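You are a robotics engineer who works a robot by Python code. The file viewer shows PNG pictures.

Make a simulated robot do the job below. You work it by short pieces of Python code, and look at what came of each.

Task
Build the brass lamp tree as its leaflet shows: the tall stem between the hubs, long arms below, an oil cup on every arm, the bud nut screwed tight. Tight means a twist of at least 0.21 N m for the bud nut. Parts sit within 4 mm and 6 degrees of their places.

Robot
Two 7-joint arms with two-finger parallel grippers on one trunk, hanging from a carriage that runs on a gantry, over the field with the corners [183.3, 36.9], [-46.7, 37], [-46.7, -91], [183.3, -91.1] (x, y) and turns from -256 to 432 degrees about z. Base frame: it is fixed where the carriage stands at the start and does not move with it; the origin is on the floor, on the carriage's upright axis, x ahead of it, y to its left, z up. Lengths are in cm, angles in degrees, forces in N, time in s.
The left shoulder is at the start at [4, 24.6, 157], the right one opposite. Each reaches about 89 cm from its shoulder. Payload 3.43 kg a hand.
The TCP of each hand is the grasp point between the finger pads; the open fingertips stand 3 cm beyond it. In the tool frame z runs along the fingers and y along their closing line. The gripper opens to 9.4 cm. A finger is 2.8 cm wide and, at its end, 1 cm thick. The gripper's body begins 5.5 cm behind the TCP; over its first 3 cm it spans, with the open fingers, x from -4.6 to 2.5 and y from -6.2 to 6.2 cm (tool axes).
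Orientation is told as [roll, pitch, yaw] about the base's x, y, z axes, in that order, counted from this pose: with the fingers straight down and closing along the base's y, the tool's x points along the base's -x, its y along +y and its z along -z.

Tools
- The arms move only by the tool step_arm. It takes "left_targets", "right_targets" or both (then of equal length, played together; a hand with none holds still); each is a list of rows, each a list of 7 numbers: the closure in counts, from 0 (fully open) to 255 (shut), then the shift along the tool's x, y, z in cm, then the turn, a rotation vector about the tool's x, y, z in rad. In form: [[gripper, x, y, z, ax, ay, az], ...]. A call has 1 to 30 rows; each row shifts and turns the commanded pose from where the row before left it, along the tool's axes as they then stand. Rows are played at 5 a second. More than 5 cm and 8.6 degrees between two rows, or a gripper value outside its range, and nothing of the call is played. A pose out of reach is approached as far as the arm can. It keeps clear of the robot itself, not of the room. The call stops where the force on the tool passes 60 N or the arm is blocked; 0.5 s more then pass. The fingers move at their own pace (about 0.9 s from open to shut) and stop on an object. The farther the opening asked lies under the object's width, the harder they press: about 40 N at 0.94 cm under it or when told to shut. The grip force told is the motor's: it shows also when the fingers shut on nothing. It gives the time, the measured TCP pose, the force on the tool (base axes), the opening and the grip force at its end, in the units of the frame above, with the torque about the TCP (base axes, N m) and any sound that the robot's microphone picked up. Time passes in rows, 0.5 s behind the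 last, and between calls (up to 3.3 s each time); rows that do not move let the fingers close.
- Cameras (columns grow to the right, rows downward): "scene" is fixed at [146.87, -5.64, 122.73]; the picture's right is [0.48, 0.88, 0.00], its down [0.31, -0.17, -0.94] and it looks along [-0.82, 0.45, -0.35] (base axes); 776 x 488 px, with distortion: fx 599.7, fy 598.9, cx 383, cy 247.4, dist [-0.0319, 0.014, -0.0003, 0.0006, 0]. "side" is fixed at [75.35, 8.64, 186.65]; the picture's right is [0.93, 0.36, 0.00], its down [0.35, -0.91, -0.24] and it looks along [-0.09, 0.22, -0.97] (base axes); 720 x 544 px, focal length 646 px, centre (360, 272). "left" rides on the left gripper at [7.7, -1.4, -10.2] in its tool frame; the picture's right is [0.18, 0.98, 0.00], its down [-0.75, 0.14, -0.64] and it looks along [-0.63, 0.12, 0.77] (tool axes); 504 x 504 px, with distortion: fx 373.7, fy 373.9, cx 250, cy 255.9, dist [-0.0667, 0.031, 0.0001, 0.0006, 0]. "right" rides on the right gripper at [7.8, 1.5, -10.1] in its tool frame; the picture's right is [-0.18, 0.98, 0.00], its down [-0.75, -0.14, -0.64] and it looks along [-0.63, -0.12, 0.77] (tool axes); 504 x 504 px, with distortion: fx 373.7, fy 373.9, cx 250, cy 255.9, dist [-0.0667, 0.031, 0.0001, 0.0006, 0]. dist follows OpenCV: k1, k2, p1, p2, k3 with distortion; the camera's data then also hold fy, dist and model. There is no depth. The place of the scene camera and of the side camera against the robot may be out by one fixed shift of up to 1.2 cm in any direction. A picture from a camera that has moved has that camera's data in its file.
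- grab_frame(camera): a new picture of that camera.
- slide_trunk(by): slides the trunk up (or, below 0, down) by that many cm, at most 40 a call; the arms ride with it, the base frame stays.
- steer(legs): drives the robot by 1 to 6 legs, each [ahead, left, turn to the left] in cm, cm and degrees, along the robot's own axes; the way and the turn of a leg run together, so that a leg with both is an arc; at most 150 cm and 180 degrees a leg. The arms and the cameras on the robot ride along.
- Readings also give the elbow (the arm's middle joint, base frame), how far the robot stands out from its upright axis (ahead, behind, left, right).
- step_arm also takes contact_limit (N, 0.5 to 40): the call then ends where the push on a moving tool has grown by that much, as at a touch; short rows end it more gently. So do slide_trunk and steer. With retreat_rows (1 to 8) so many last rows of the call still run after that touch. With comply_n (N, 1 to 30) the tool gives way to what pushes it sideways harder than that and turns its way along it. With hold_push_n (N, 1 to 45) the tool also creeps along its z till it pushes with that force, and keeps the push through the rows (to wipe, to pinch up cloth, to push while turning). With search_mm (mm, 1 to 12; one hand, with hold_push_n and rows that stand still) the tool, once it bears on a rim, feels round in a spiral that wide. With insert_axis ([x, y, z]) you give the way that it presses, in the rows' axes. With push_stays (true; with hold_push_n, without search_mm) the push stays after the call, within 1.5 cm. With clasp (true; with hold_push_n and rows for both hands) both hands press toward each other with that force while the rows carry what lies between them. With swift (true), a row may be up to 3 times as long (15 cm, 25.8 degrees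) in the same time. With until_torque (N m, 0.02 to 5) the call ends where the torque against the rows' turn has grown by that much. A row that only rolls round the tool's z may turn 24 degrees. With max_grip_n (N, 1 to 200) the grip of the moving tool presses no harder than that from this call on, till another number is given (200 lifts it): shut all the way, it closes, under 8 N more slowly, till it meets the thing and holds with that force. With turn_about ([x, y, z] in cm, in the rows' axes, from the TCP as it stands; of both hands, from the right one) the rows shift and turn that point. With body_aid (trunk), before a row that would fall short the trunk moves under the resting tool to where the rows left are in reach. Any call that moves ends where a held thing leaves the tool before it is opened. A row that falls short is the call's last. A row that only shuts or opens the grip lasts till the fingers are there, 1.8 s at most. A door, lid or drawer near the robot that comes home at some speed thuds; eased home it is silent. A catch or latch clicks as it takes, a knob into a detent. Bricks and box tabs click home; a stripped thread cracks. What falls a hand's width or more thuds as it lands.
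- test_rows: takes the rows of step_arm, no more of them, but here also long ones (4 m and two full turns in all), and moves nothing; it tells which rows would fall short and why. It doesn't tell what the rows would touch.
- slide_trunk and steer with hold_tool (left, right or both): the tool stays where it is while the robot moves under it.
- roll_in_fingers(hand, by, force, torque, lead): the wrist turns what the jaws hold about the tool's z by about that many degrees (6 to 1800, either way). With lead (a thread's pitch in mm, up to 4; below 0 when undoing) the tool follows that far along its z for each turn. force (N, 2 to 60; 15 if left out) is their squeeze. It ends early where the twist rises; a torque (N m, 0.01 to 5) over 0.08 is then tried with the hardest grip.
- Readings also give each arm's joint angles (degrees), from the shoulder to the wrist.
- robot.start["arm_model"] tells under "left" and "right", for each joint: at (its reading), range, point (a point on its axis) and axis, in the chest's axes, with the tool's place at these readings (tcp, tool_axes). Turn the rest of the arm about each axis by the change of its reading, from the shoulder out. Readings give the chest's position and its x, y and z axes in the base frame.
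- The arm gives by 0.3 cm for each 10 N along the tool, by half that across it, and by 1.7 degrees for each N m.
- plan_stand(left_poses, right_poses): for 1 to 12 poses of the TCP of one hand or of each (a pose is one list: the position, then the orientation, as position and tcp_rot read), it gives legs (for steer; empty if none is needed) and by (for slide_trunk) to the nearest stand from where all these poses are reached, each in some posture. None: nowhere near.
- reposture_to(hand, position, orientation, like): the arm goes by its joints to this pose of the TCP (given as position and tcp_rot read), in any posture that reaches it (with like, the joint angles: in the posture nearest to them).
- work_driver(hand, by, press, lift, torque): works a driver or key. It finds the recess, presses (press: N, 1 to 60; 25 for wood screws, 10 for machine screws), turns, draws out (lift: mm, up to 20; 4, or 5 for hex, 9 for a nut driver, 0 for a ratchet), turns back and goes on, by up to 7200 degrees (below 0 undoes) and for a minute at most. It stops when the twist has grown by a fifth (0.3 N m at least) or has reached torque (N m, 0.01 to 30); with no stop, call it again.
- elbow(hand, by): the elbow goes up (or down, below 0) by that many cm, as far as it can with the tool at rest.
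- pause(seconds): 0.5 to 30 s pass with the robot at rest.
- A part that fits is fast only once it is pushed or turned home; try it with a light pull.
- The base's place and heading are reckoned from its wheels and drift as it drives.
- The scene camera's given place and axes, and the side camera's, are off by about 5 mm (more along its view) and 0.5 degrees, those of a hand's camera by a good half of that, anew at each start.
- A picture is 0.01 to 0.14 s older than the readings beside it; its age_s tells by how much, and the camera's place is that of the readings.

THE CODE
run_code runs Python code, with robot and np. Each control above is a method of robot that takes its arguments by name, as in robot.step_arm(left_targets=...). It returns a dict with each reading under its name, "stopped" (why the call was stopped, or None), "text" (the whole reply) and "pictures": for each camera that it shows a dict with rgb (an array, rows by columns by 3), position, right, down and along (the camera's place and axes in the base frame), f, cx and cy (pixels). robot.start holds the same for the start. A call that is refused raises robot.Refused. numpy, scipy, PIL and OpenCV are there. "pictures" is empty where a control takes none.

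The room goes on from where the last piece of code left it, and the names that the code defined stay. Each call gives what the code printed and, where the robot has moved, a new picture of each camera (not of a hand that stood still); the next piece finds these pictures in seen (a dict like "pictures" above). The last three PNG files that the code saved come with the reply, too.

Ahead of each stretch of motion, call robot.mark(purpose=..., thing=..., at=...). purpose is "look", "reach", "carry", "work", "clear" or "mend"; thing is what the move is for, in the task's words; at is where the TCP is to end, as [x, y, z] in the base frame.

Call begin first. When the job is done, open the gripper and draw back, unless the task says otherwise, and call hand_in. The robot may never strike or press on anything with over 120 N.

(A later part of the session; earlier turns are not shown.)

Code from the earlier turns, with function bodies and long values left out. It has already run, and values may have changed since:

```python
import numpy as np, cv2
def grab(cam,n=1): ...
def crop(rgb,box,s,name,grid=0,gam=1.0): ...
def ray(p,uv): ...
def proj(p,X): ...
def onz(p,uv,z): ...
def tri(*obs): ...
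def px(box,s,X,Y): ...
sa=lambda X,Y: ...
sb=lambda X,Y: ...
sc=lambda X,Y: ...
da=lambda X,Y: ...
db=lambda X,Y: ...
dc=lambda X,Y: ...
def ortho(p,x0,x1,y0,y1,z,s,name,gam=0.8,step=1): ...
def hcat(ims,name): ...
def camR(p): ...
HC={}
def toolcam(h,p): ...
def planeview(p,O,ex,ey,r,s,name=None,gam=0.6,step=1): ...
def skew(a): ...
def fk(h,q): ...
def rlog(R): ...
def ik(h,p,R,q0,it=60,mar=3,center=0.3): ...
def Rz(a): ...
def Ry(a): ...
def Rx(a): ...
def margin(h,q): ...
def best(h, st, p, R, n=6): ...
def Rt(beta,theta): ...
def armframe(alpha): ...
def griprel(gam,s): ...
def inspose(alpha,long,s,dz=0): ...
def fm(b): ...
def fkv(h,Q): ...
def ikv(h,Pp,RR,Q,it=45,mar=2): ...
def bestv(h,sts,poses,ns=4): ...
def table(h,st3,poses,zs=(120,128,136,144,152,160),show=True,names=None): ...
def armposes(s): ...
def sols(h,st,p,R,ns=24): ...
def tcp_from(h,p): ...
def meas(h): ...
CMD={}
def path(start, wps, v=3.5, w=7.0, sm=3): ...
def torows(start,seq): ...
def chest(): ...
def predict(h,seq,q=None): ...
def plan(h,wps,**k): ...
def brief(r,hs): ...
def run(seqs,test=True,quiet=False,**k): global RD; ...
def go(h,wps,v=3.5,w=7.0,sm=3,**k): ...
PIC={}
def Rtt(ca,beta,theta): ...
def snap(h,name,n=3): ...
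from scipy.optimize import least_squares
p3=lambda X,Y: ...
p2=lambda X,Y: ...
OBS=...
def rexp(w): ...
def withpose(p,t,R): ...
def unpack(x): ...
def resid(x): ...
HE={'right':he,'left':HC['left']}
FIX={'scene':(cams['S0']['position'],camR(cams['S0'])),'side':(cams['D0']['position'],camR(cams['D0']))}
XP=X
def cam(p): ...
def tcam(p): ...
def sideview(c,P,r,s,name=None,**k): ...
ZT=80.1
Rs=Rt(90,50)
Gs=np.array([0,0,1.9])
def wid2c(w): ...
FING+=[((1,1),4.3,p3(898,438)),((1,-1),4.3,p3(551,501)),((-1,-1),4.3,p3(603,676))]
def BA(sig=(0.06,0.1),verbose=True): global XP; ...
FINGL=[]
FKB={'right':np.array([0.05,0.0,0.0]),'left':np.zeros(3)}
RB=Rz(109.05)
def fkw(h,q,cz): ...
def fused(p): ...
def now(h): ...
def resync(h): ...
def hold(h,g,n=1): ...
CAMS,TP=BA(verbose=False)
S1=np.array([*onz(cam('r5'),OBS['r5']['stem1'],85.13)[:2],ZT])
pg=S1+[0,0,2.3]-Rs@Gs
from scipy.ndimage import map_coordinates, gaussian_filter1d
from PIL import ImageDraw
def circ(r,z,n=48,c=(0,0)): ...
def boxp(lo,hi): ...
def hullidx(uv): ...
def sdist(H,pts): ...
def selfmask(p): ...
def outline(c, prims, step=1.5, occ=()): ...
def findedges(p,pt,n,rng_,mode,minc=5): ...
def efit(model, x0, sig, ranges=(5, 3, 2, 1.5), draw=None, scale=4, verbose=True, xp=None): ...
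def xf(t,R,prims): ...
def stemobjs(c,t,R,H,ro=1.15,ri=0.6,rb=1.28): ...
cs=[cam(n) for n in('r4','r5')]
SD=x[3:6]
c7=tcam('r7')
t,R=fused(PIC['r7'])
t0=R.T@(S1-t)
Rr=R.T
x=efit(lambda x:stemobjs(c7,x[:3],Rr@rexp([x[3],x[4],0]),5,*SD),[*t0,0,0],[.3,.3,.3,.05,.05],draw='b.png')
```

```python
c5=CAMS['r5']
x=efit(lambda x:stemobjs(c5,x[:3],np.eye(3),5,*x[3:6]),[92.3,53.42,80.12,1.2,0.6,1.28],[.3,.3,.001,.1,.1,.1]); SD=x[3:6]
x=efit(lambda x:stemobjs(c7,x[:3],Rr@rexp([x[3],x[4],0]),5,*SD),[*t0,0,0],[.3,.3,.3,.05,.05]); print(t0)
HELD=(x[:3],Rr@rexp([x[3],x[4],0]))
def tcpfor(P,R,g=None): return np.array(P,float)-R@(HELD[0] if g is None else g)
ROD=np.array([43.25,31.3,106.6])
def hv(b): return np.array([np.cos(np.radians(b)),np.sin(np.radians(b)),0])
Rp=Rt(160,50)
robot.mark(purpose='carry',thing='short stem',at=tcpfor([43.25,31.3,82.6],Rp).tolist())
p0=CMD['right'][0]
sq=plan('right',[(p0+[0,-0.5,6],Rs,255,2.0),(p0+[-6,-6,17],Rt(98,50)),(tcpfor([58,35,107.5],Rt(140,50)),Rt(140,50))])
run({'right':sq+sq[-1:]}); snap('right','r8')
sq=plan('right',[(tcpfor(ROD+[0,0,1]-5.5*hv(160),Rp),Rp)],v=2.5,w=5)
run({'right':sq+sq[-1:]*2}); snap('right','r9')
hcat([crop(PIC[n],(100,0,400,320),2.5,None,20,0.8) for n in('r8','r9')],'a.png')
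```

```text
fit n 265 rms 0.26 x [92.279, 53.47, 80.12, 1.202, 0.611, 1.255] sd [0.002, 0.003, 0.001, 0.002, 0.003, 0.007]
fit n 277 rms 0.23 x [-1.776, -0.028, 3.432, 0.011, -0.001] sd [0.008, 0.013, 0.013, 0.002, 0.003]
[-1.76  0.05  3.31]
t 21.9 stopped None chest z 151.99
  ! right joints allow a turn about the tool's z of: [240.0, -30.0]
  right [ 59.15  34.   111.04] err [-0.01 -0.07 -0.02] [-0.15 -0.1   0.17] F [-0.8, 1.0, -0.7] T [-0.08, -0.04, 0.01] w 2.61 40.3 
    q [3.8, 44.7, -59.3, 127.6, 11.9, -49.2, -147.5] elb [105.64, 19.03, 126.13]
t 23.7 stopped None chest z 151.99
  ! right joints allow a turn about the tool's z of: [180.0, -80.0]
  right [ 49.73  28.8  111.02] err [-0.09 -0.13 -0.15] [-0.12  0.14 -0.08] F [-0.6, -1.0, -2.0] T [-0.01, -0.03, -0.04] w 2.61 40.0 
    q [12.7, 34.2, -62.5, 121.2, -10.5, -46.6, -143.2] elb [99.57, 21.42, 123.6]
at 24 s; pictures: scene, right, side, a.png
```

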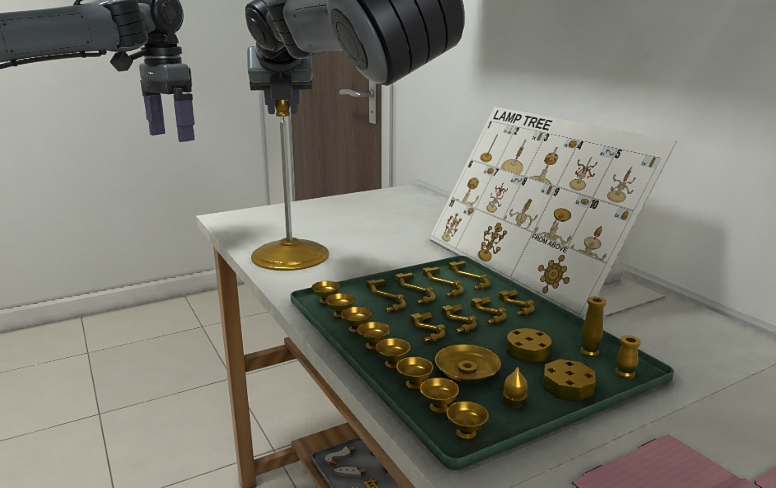

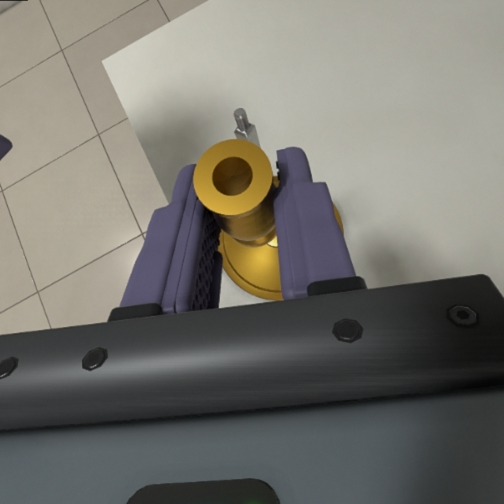

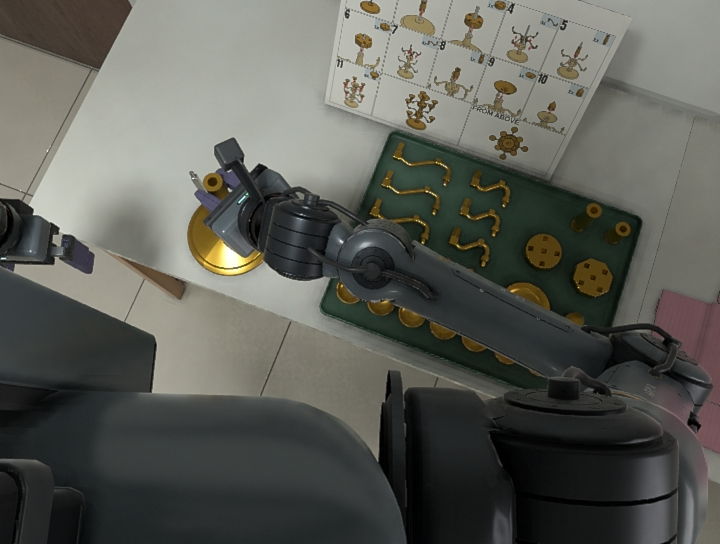

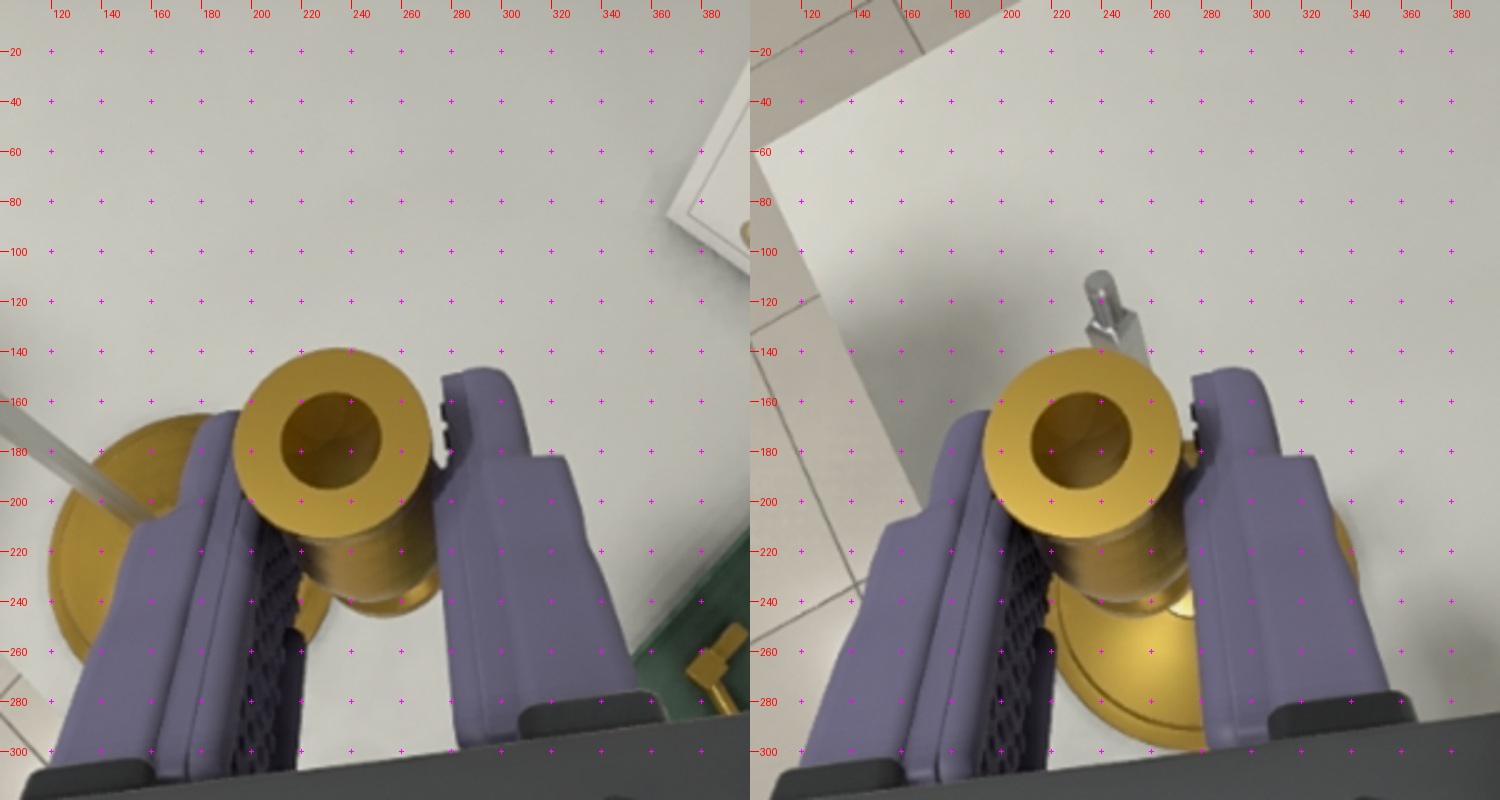

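```python
snap('scene','s9',4); snap('side','d9',4)
hcat([crop(grab('right',8),(215,95,275,155),12,None,10,1.0),crop(PIC['r8'],(0,60,170,230),4.2,None,10,1.0)],'a.png')
hcat([crop(PIC['s9'],(240,60,330,150),8,None,10,0.8),crop(PIC['d9'],(170,150,260,240),8,None,10,0.8)],'b.png')
print(proj(cam('r9'),ROD),proj(cam('r8'),ROD))
t,R=fused(PIC['r9']); top=t+R@(HELD[0]+HELD[1][:,2]*5); bot=t+R@HELD[0]; print(top,bot,proj(cam('d9'),top),proj(cam('s9'),bot))
```

```text
[244.1  116.05] [ 18.27 101.58]
[ 48.39  29.35 112.46] [ 48.33  29.36 107.46] [210.47 181.44] [281.54 113.02]
at 24 s; pictures: a.png, b.png
```

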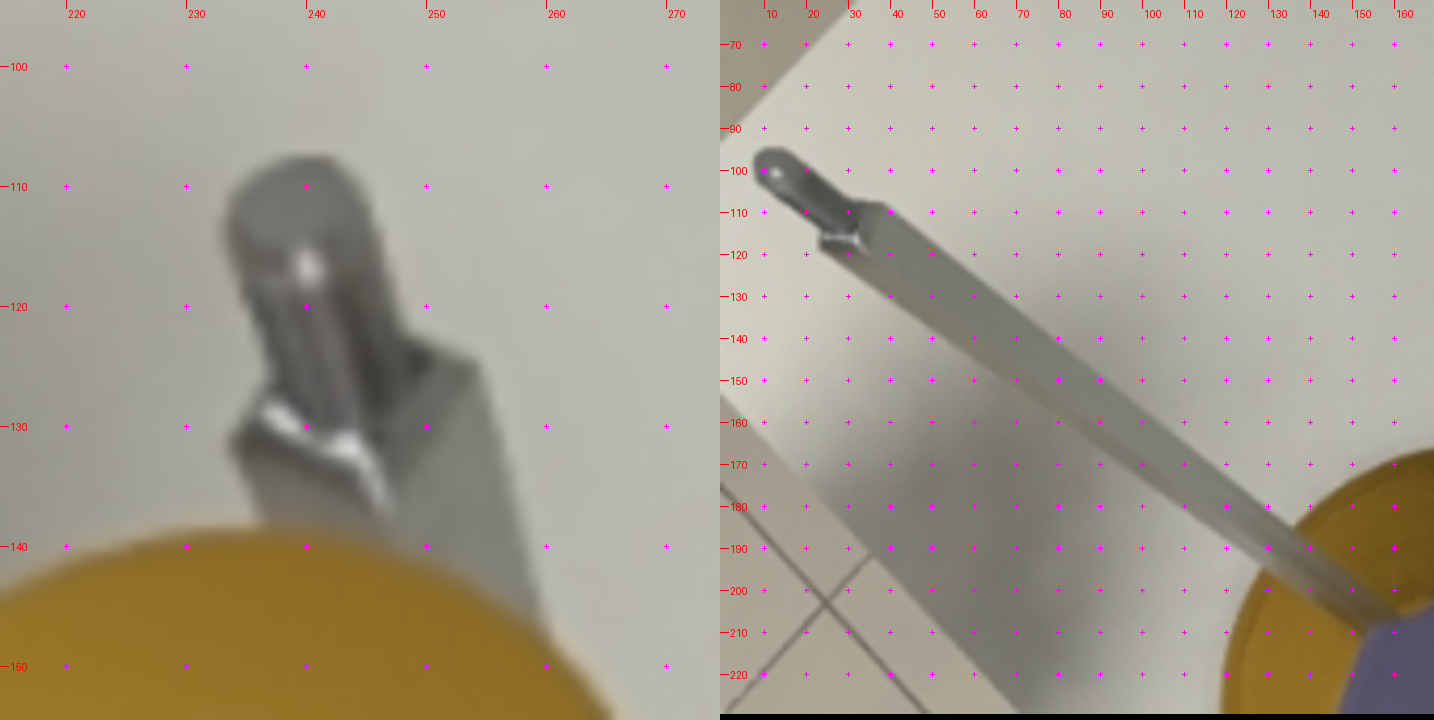

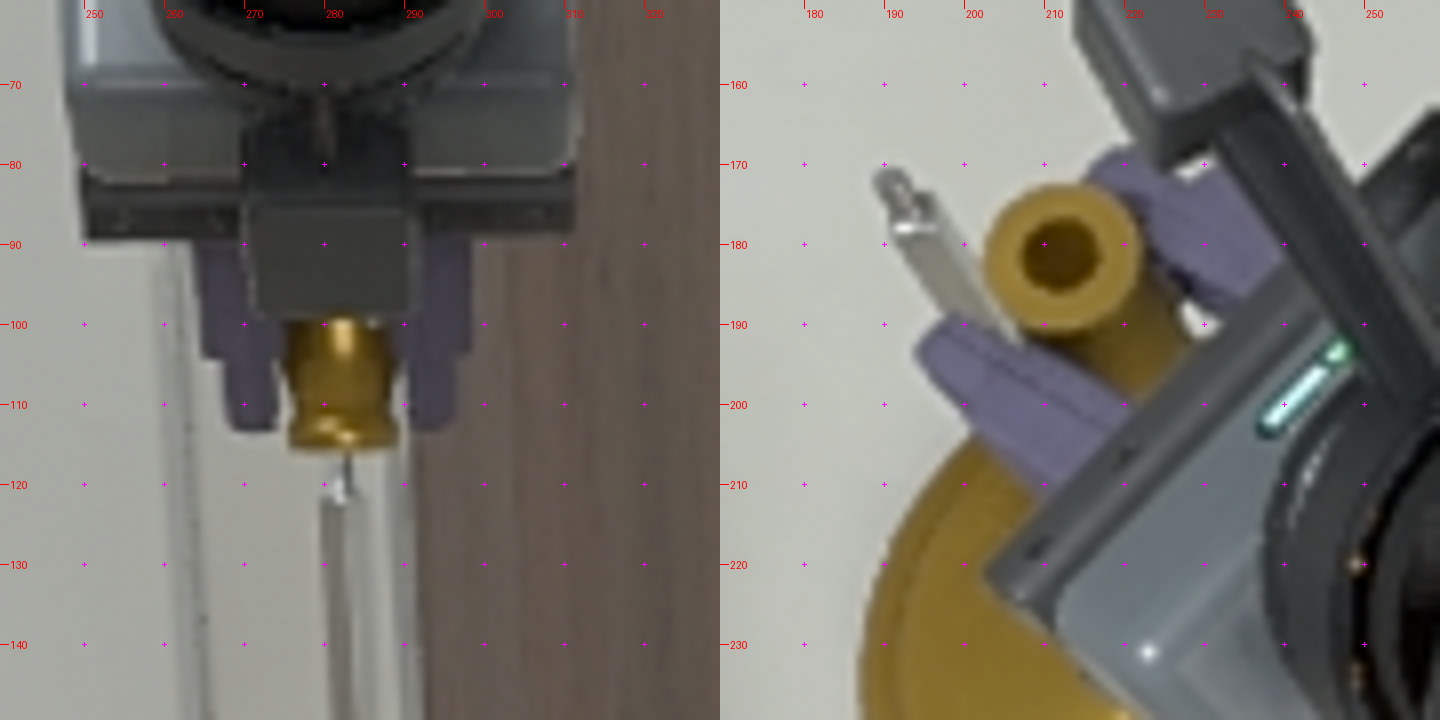

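```python
def sq_(h,z,yaw=0,c=(0,0)): return np.array([[a*h,b*h,z] for a,b in((1,1),(-1,1),(-1,-1),(1,-1))],float)@Rz(yaw).T+[c[0],c[1],0]
def rodprims(x,y,zt,yaw,hp=1.25,hs=0.3,h=0.4,rp=0.28,L=20):
    return xf(np.array([x,y,zt]),np.eye(3),[np.vstack([circ(rp*0.75,0,24),circ(rp,-0.08,24),circ(rp,-hp,24)]),np.vstack([sq_(0.25,-hp,yaw),sq_(h,-hp-hs,yaw),sq_(h,-L,yaw)])])
def heldocc(n,H=5):
    t,R=fused(PIC[n]); return xf(t+R@HELD[0],R@HELD[1],[np.vstack([circ(1.25,0),circ(1.25,H)])])
print(tri((cam('r9'),(239.2,112.3)),(cam('r8'),(12,98.3))))
c8,c9=cam('r8'),cam('r9')
def shift(c,d): q=dict(c); q['position']=c['position']+d; return q
x=efit(lambda x:[(shift(c8,x[8:11]),rodprims(*x[:8],L=16),'dark',()),(c9,rodprims(*x[:8]),'dark',heldocc('r9'))],[43.0,31.15,106.65,25,1.25,0.3,0.4,0.28,0,0,0],[.3,.3,.3,10,.2,.1,.05,.05,.05,.05,.05],draw='a.png')
RODX=x
```

```text
(array([ 43.07,  31.19, 106.83]), [0.03, 0.03])
fit n 264 rms 0.28 x [43.066, 31.154, 106.824, 29.2, 1.277, 0.275, 0.402, 0.293, 0.03, -0.049, -0.032] sd [0.07, 0.014, 0.109, 1.951, 0.04, 0.043, 0.006, 0.007, 0.045, 0.024, 0.045]
at 24 s; pictures: a.png
```

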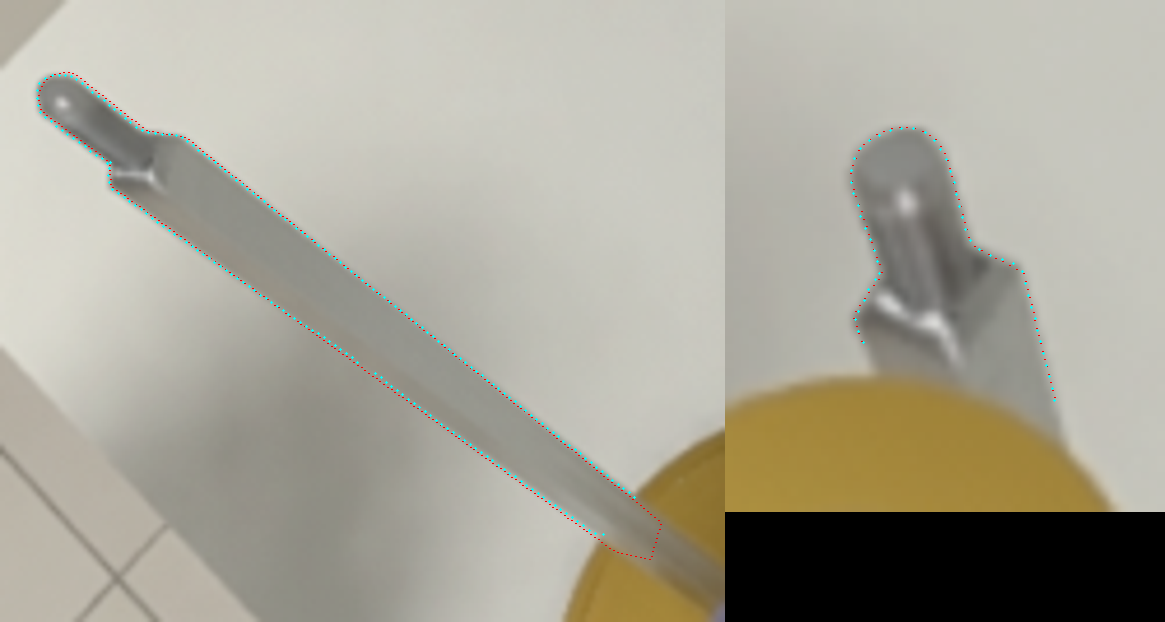

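```python
ROD=np.array([43.07,31.16,106.82])
def objpose(P,Robj): R=Robj@HELD[1].T; return np.array(P,float)-R@HELD[0],R
def at(z,xy=None): return np.array([*(ROD[:2] if xy is None else xy),z])
t,R=fused(PIC['r9']); off=CMD['right'][0]-t; print('cmd-true',off)
p,R=objpose(at(107.4),Rz(70))
sq=plan('right',[(p+off*0.5,R)],v=2.0); run({'right':sq})
p,R=objpose(at(103),Rz(70))
r=go('right',[(p+off*0.5,R)],v=0.5,sm=1,contact_limit=3.5); snap('right','r10')
```

```text
cmd-true [0.08 0.05 0.14]
t 25.1 stopped None chest z 152.15
  ! right joints allow a turn about the tool's z of: [130.0, -100.0]
  right [ 44.37  30.78 110.98] err [-0.12  0.05 -0.07] [ 0.34 -0.01  0.16] F [-0.2, -0.4, -1.4] T [0.03, -0.04, -0.02] w 2.61 39.8 
    q [17.1, 24.9, -61.5, 112.8, -15.4, -48.5, -142.0] elb [93.77, 22.69, 122.13]
t 27.4 stopped None chest z 152.15
  ! right joints allow a turn about the tool's z of: [140.0, -100.0]
  right [ 44.45  30.7  106.68] err [-0.03 -0.02  0.03] [0.25 0.01 0.2 ] F [0.8, 0.2, -2.4] T [0.03, -0.03, 0.0] w 2.61 40.3 
    q [16.3, 24.9, -65.0, 106.7, -8.7, -42.5, -146.6] elb [93.87, 21.86, 121.78]
at 27 s; pictures: scene, right, side
```

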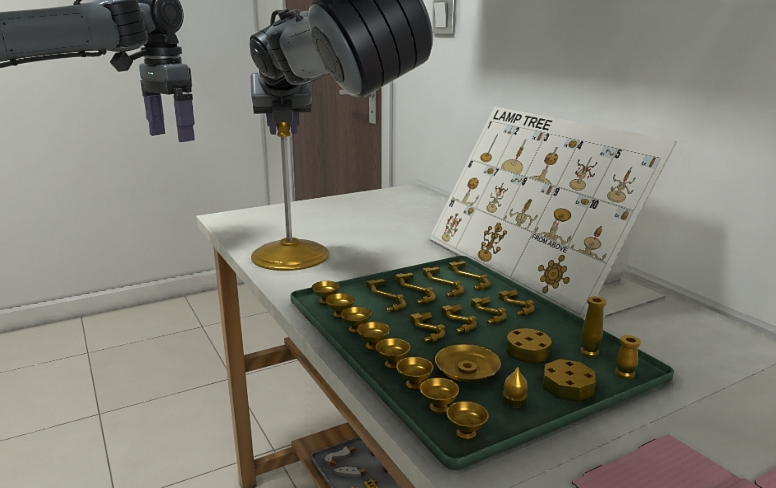

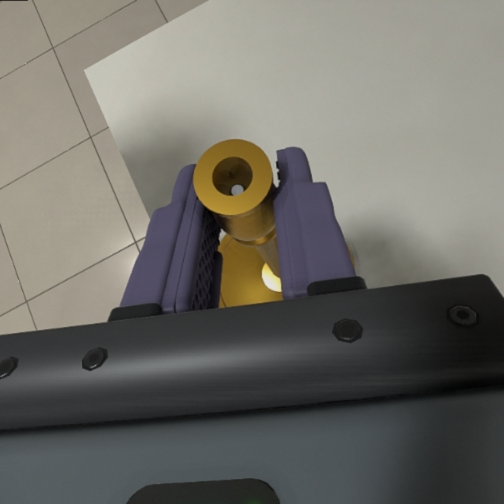

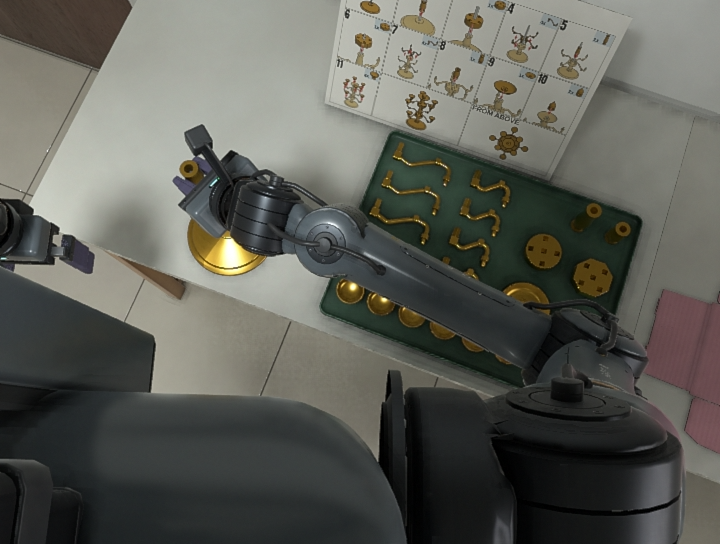

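```python
p,R=objpose(at(97.5),Rz(70)); sq=plan('right',[(p+off*0.5,R)],v=1.0,sm=2)
r=run({'right':sq+sq[-1:]},contact_limit=5); snap('right','r11',4)
if not r['stopped']:
    p,R=objpose(at(83.2),Rz(70))
    r=go('right',[(p+off*0.5,R)],v=1.0,sm=2,contact_limit=5); snap('right','r12',4)
hcat([crop(PIC[n],(100,0,400,320),2.5,None,20,0.8) for n in('r11','r12') if n in PIC],'a.png')
```

```text
t 29.2 stopped stopped in row 4 (right hand): the force on the tool changed by as much as was asked; the commanded pose now lies on the row's line, as far along as the tool got chest z 152.15
  ! right joints allow a turn about the tool's z of: [140.0, -90.0]
  ! stopped in row 4 (right hand): the force on the tool changed by as much as was asked; the commanded pose now lies on the row's line, as far along as the tool got
  right [ 44.5   30.57 104.28] err [ 0.02 -0.16  3.13] [0.24 0.02 0.25] F [2.9, -1.6, -2.0] T [0.03, 0.02, 0.0] w 2.61 39.7 
    q [16.0, 24.4, -66.6, 103.0, -6.0, -39.4, -148.3] elb [93.52, 21.2, 121.49]
at 29 s; pictures: scene, right, side, a.png
```

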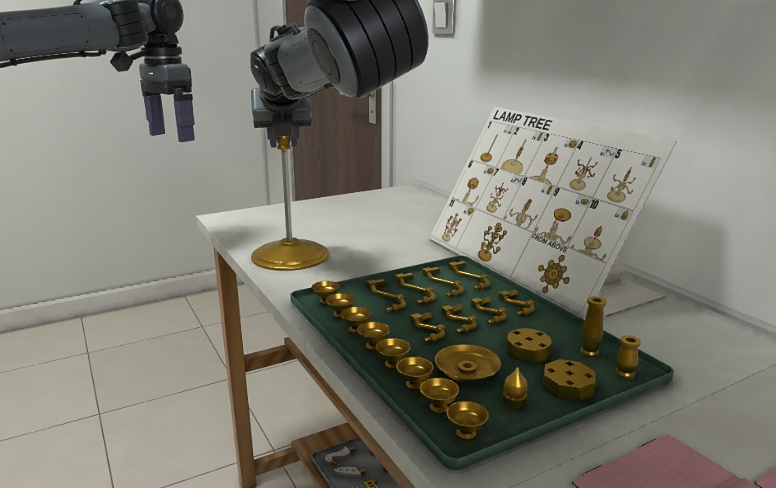

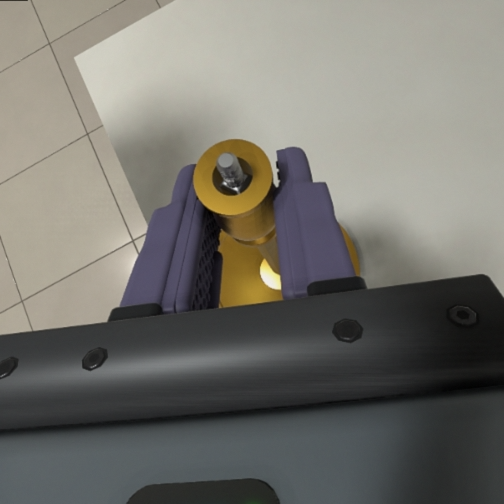

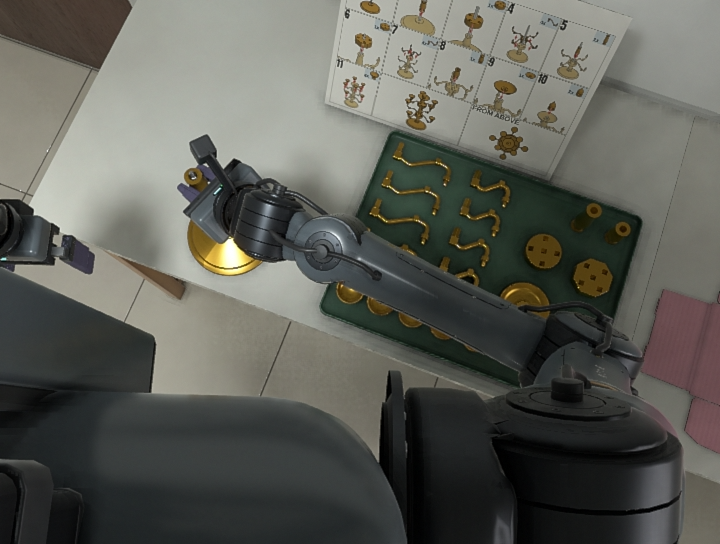

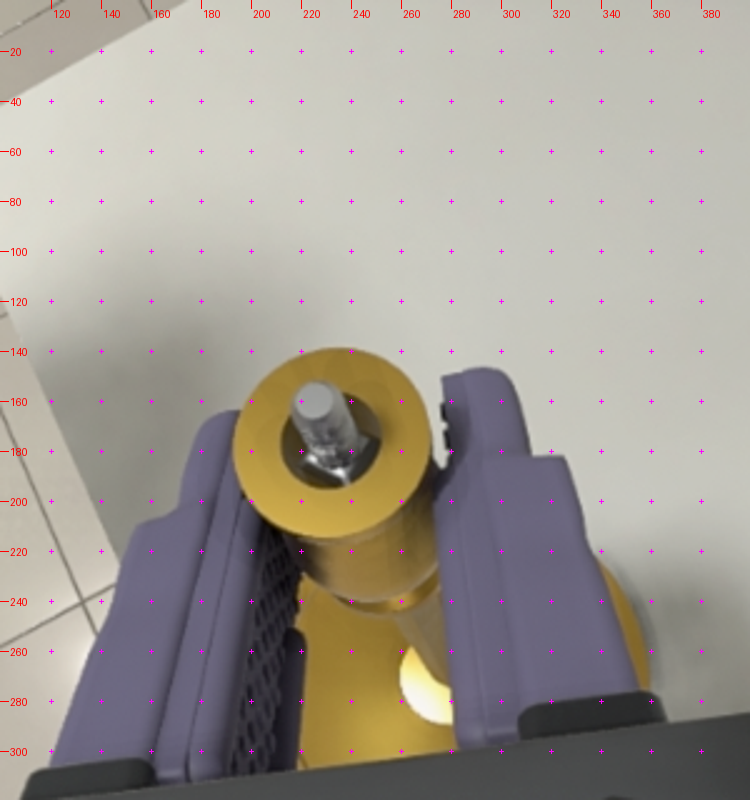

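```python
def shifted(a,b,box):
    A=cv2.cvtColor(a['rgb'][box[1]:box[3],box[0]:box[2]],cv2.COLOR_RGB2GRAY).astype(np.float32); B=cv2.cvtColor(b['rgb'][box[1]:box[3],box[0]:box[2]],cv2.COLOR_RGB2GRAY).astype(np.float32)
    M=np.eye(2,3,dtype=np.float32); cc,M=cv2.findTransformECC(A,B,M,cv2.MOTION_TRANSLATION); return M[:,2],cc
s11=snap('scene','s11',4); print('base shift px',shifted(PIC['s9'],s11,(245,230,335,275)))
PIC['r11']=snap('right','r11',8)
crop(PIC['r11'],(205,140,260,200),15,'a.png',10,0.8)
c=cam('r11'); t,R=fused(PIC['r11']); top=t+R@(HELD[0]+HELD[1][:,2]*5); print(t,top,t+R@HELD[0])
print(onz(c,(225.4,159.6),106.82),onz(c,(225.4,159.6),106.7))
```

```text
base shift px (array([0.2 , 0.17], dtype=float32), 0.9300063731049611)
[ 44.52  30.64 104.27] [ 43.15  31.09 105.69] [ 43.15  31.11 100.69]
[ 43.15  31.13 106.82] [ 43.09  31.13 106.7 ]
at 29 s; pictures: a.png
```

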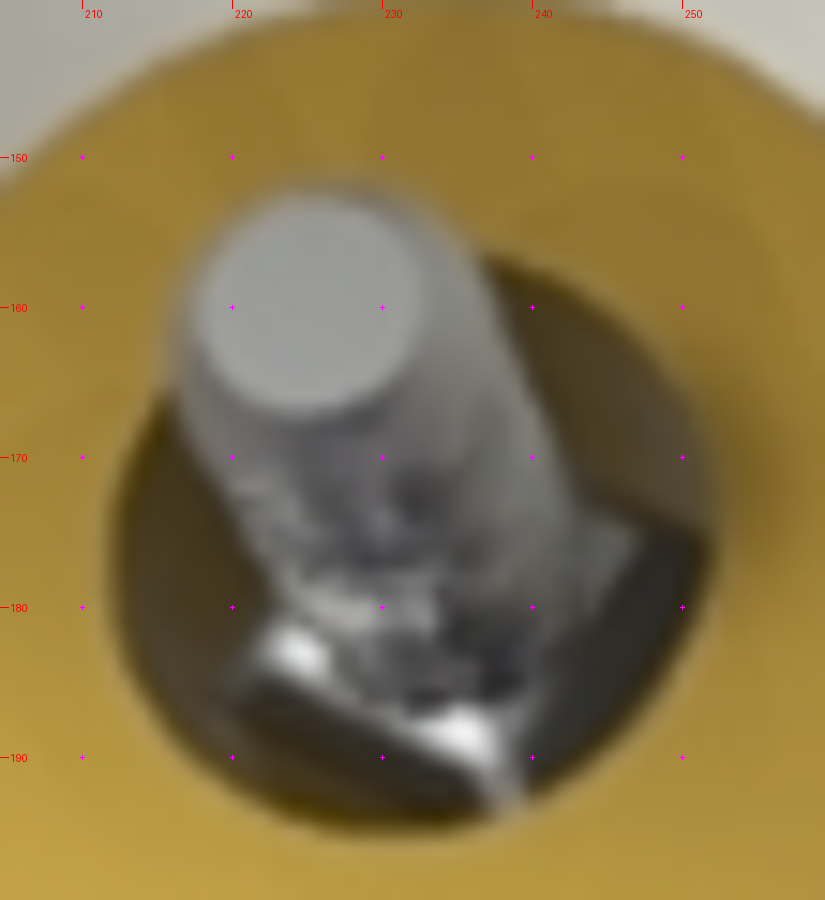

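```python
def down(h,d,v=0.8,g=None,settle=1,**k):
    p,R=CMD[h]; sq=plan(h,[(p-[0,0,d],R,g)],v=v,sm=2); return run({h:sq+sq[-1:]*settle},**k)
r=down('right',3.2,v=0.5,comply_n=1.5,settle=0); snap('right','r12',8)
t,R=fused(PIC['r12']); print(t+R@HELD[0],np.degrees(rlog(R@HELD[1]@Rz(-70))))
crop(PIC['r12'],(140,20,300,220),5,'a.png',10,0.8)
```

```text
t 31.1 stopped None chest z 152.15
  ! right joints allow a turn about the tool's z of: [150.0, -90.0]
  right [ 44.64  30.6  101.08] err [ 0.12 -0.03  0.  ] [-0.02  0.14 -0.08] F [3.2, -1.1, -0.2] T [0.01, 0.05, -0.01] w 2.61 39.9 
    q [15.7, 23.3, -68.4, 97.6, -3.1, -34.9, -150.1] elb [93.33, 21.52, 121.26]
[43.16 31.12 97.56] [0.33 0.07 0.13]
at 31 s; pictures: scene, right, side, a.png
```

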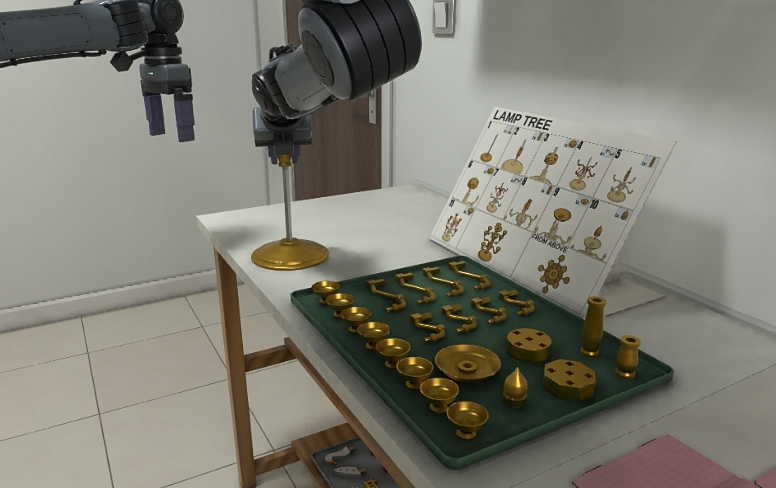

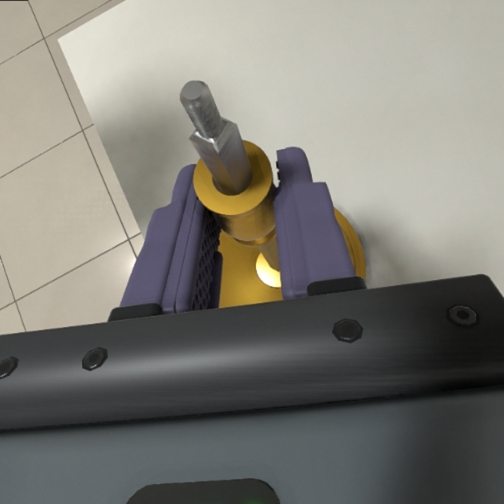

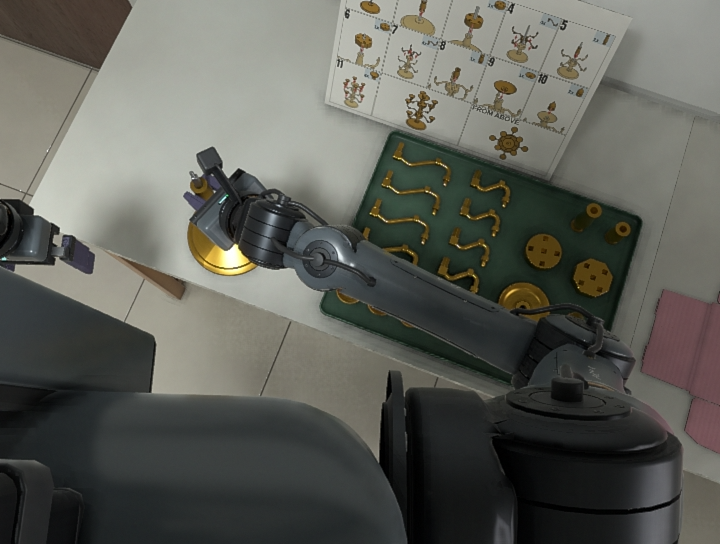

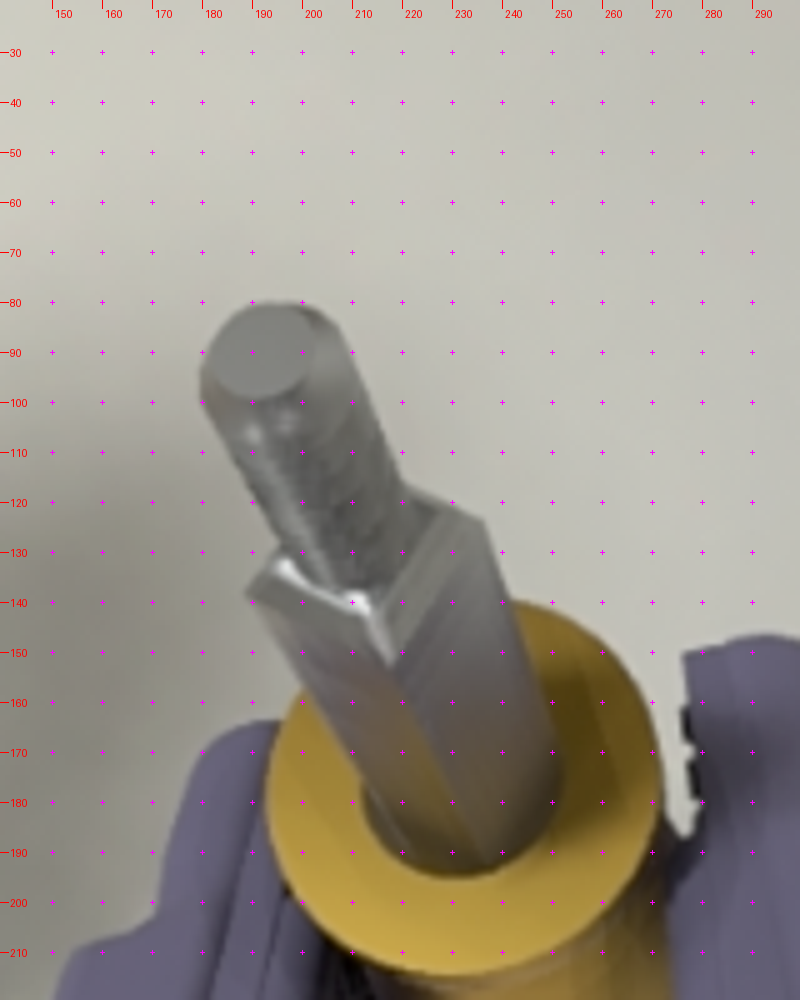

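```python
c=cam('r12'); A=[onz(c,uv,105.27) for uv in((188.6,138.3),(217.2,152.3),(236.3,123.3))]
print(A,[ (np.linalg.norm(b-a).round(3),np.degrees(np.arctan2(*(b-a)[1::-1])).round(1)) for a,b in((A[0],A[1]),(A[1],A[2]),(A[0],A[2]))],(A[0]+A[2])/2)
print(tri((c,(191.6,89.5)),(cam('r11'),(225.4,159.6)),(cam('r9'),(239.2,112.3)),(cam('r8'),(12,98.3))))
p,R=CMD['right']
sq=plan('right',[(p+0.09*hv(340)-[0,0,1.0],R)],v=0.5,sm=1)
r=run({'right':sq+sq[-1:]*3}); print(r['text'])
```

```text
[array([ 43.05,  30.58, 105.27]), array([ 43.7 ,  31.01, 105.27]), array([ 43.28,  31.7 , 105.27])] [(np.float64(0.784), np.float64(33.5)), (np.float64(0.805), np.float64(121.2)), (np.float64(1.146), np.float64(78.1))] [ 43.17  31.14 105.27]
(array([ 43.16,  31.15, 106.9 ]), [0.04, 0.04, 0.02, 0.07])
t 32.4 stopped None chest z 152.15
  ! right joints allow a turn about the tool's z of: [150.0, -90.0]
  right [ 44.42  30.48 100.14] err [-0.22 -0.12  0.01] [-0.12  0.06  0.07] F [3.2, -0.2, -1.1] T [0.02, 0.08, 0.01] w 2.61 40.3 
    q [15.6, 22.8, -68.9, 95.8, -2.4, -33.5, -150.5] elb [92.93, 21.2, 121.37]
time: 32.4
left_position: [29.06, 14.07, 105.36]
left_tcp_rot: [0.1, 0.0, 108.9]
left_ft_force: [-0.5, -0.1, -0.4]
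left_mean force: [0.26, -0.24, -0.09]
left_ft_torque: [0.02, 0.0, 0.04]
left_grip_width: 9.39
left_finger_force: 0.1
left_joint angles: [-25.8, -1.2, 4.4, 127.1, 4.4, -101.4, -8.8]
left_elbow: [44.17, -18.37, 120.21]
right_position: [44.46, 30.61, 100.1]
right_tcp_rot: [0.5, 49.5, -19.4]
right_ft_force: [3.2, -0.2, -1.1]
right_mean force: [2.94, -0.67, -1.46]
right_ft_torque: [0.02, 0.08, 0.01]
right_grip_width: 2.61
right_finger_force: 40.3
right_joint angles: [15.6, 22.8, -68.9, 95.8, -2.4, -33.5, -150.5]
right_elbow: [92.93, 21.2, 121.37]
right joints allow a turn about the tool's z of: [150.0, -90.0]
trunk travel left (down, up): [-67.4, 10.7]
robot x, y, heading: [64.09, -3.27, 108.6]
stands out: [42.3, 14.2, 33.7, 42.6]
chest position: [64.3, -3.31, 152.15]
chest axes: [[-0.3264, 0.9452, -0.0002], [-0.9452, -0.3264, -0.0004], [-0.0004, 0.0001, 1.0]]
at 32 s; pictures: scene, right, side
```

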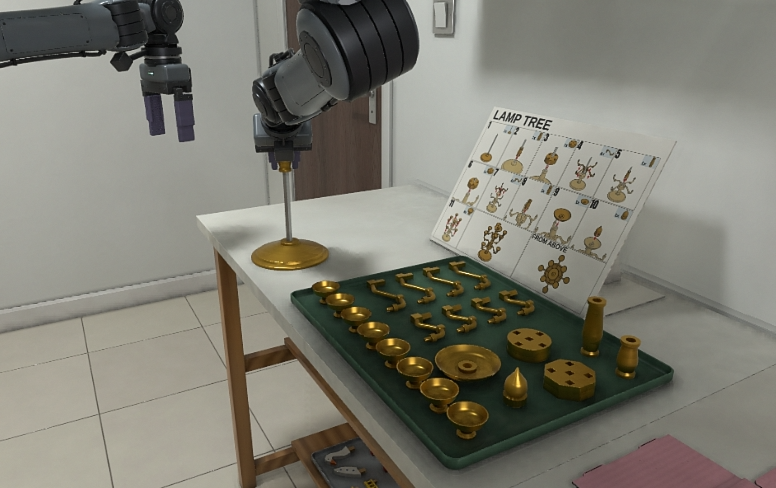

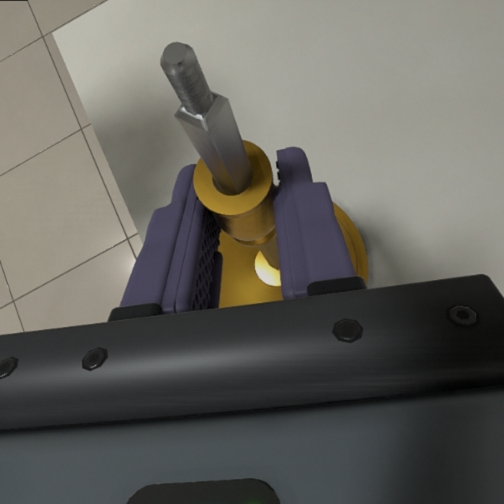

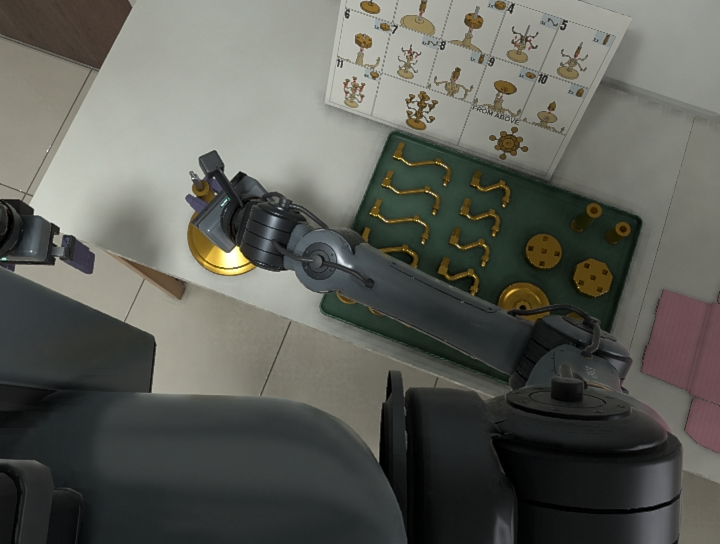

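```python
snap('side','d13',6); snap('scene','s13',6); snap('right','r13',4)
hcat([crop(PIC[n],(180,160,210,190),15,None,5,1) for n in('d1','d9','d13')],'a.png')
print(shifted(PIC['d9'],PIC['d13'],(185,166,197,178)),shifted(PIC['s9'],PIC['s13'],(245,230,335,275)),shifted(PIC['d9'],PIC['d13'],(195,255,250,280)))
t,R=fused(PIC['r13']); print(t+R@HELD[0],np.degrees(rlog(R@HELD[1]@Rz(-70))), CMD['right'][0]-t)
```

```text
(array([-0.01,  0.02], dtype=float32), 0.999544978056206) (array([0.28, 0.26], dtype=float32), 0.8731128713477572) (array([0.04, 0.07], dtype=float32), 0.9593725752064594)
[43.09 31.06 96.57] [0.28 0.09 0.17] [ 0.17  0.01 -0.02]
at 32 s; pictures: a.png
```

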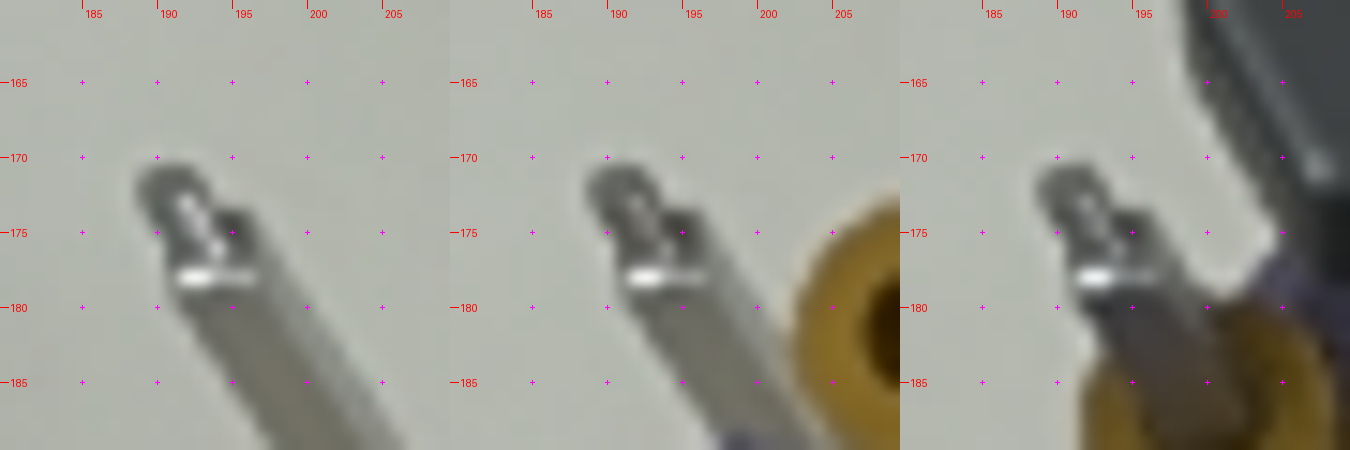

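```python
p,R=CMD['right']
sq=plan('right',[(p+0.06*hv(345)-[0,0,2.0],R),(p+0.06*hv(345)-[0,0,13.2],R)],v=1.0,sm=2)
r=run({'right':sq+sq[-1:]*3},contact_limit=10); print(r.get('right_mean force')); snap('right','r14',4)
t,R=fused(PIC['r14']); print(t+R@HELD[0],np.degrees(rlog(R@HELD[1]@Rz(-70))), CMD['right'][0]-t)
```

```text
t 38.5 stopped None chest z 152.15
  ! right joints allow a turn about the tool's z of: [140.0, -80.0]
  right [44.57 30.75 86.89] err [-0.12  0.17 -0.04] [-0.05 -0.07  0.15] F [-0.8, -0.4, -1.5] T [0.02, 0.05, -0.02] w 2.61 39.8 
    q [15.7, 12.7, -73.6, 65.1, 3.7, -12.6, -152.8] elb [87.36, 19.21, 119.81]
[0.07, 0.11, -1.18]
[43.27 31.22 83.25] [ 0.3  -0.04  0.17] [ 0.05 -0.16  0.1 ]
at 39 s; pictures: scene, right, side
```

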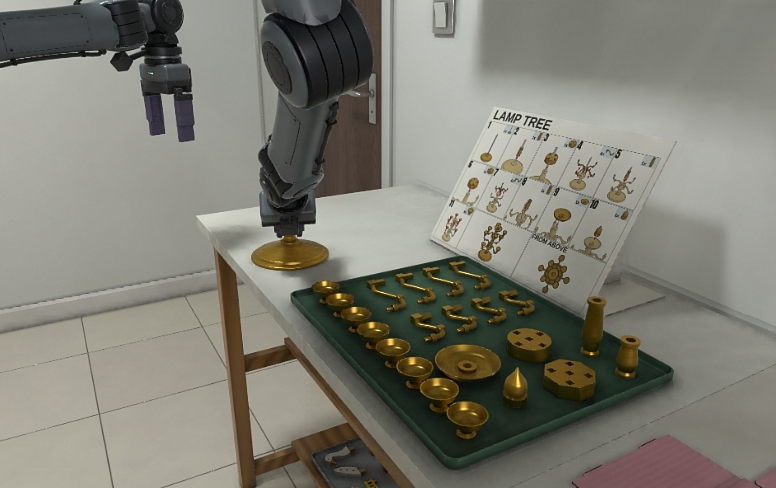

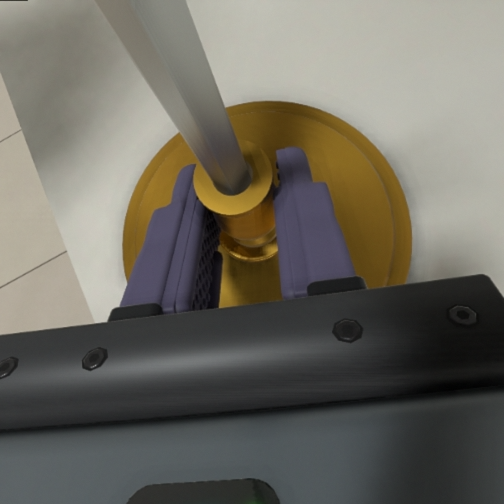

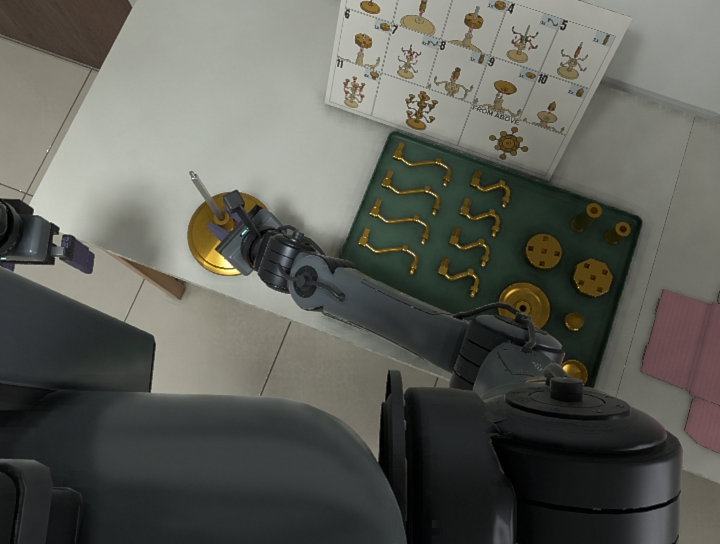

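```python
r=down('right',1.3,v=0.2,contact_limit=3,settle=0); snap('right','r15',2)
t,R=fused(PIC['r15']); b=t+R@HELD[0]; print('stem bottom',b); ZB=b[2]
if r['stopped']:
    p,R=CMD['right']
    robot.mark(purpose='clear',thing='short stem',at=(p-6*R[:,2]).tolist())
    run({'right':hold('right',wid2c(4.6),1)},quiet=True)
    go('right',[(p-5.5*R[:,2],R,wid2c(5))],v=2.5,sm=2,quiet=True); snap('right','r16',3)
    Rh=Rt(128,50); Gh=np.array([-1.37,0,2.95])
    ph=np.array([93.83,46.34,ZT+0.3])-Rh@Gh
    robot.mark(purpose='reach',thing='round hub',at=ph.tolist())
    sq=plan('right',[([62,30,95],Rt(152,50)),(ph-12*Rh[:,2]+[-4,0,1],Rh,wid2c(7.6)),(ph-6*Rh[:,2],Rh)],v=4)
    run({'right':sq+sq[-1:]*2}); snap('right','r17',3)
    crop(PIC['r17'],(0,0,504,320),3,'a.png',20,0.8)
```

```text
t 40.0 stopped stopped in row 4 (right hand): the force on the tool changed by as much as was asked; the commanded pose now lies on the row's line, as far along as the tool got chest z 152.15
  ! right joints allow a turn about the tool's z of: [150.0, -80.0]
  ! stopped in row 4 (right hand): the force on the tool changed by as much as was asked; the commanded pose now lies on the row's line, as far along as the tool got
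  right [44.55 30.6  86.49] err [-0.14  0.01  0.86] [-0.   -0.03  0.08] F [0.5, -0.6, -1.3] T [0.01, 0.02, 0.01] w 2.61 40.3 
    q [15.7, 12.1, -73.8, 64.0, 4.0, -11.9, -152.8] elb [86.8, 19.0, 119.74]
stem bottom [43.14 31.1  82.91]
t 45.8 stopped None chest z 152.15
  ! right joints allow a turn about the tool's z of: [360.0, -60.0]
  right [97.65 41.5  87.33] err [ 0.14 -0.14  0.13] [-0.39 -0.07 -0.2 ] F [0.5, -0.1, -0.3] T [-0.01, 0.01, -0.01] w 7.38 0.0 
    q [-5.8, 58.8, -62.9, 70.3, 25.2, 13.0, -118.8] elb [112.28, 16.79, 132.17]
at 46 s; pictures: scene, right, side, a.png
```

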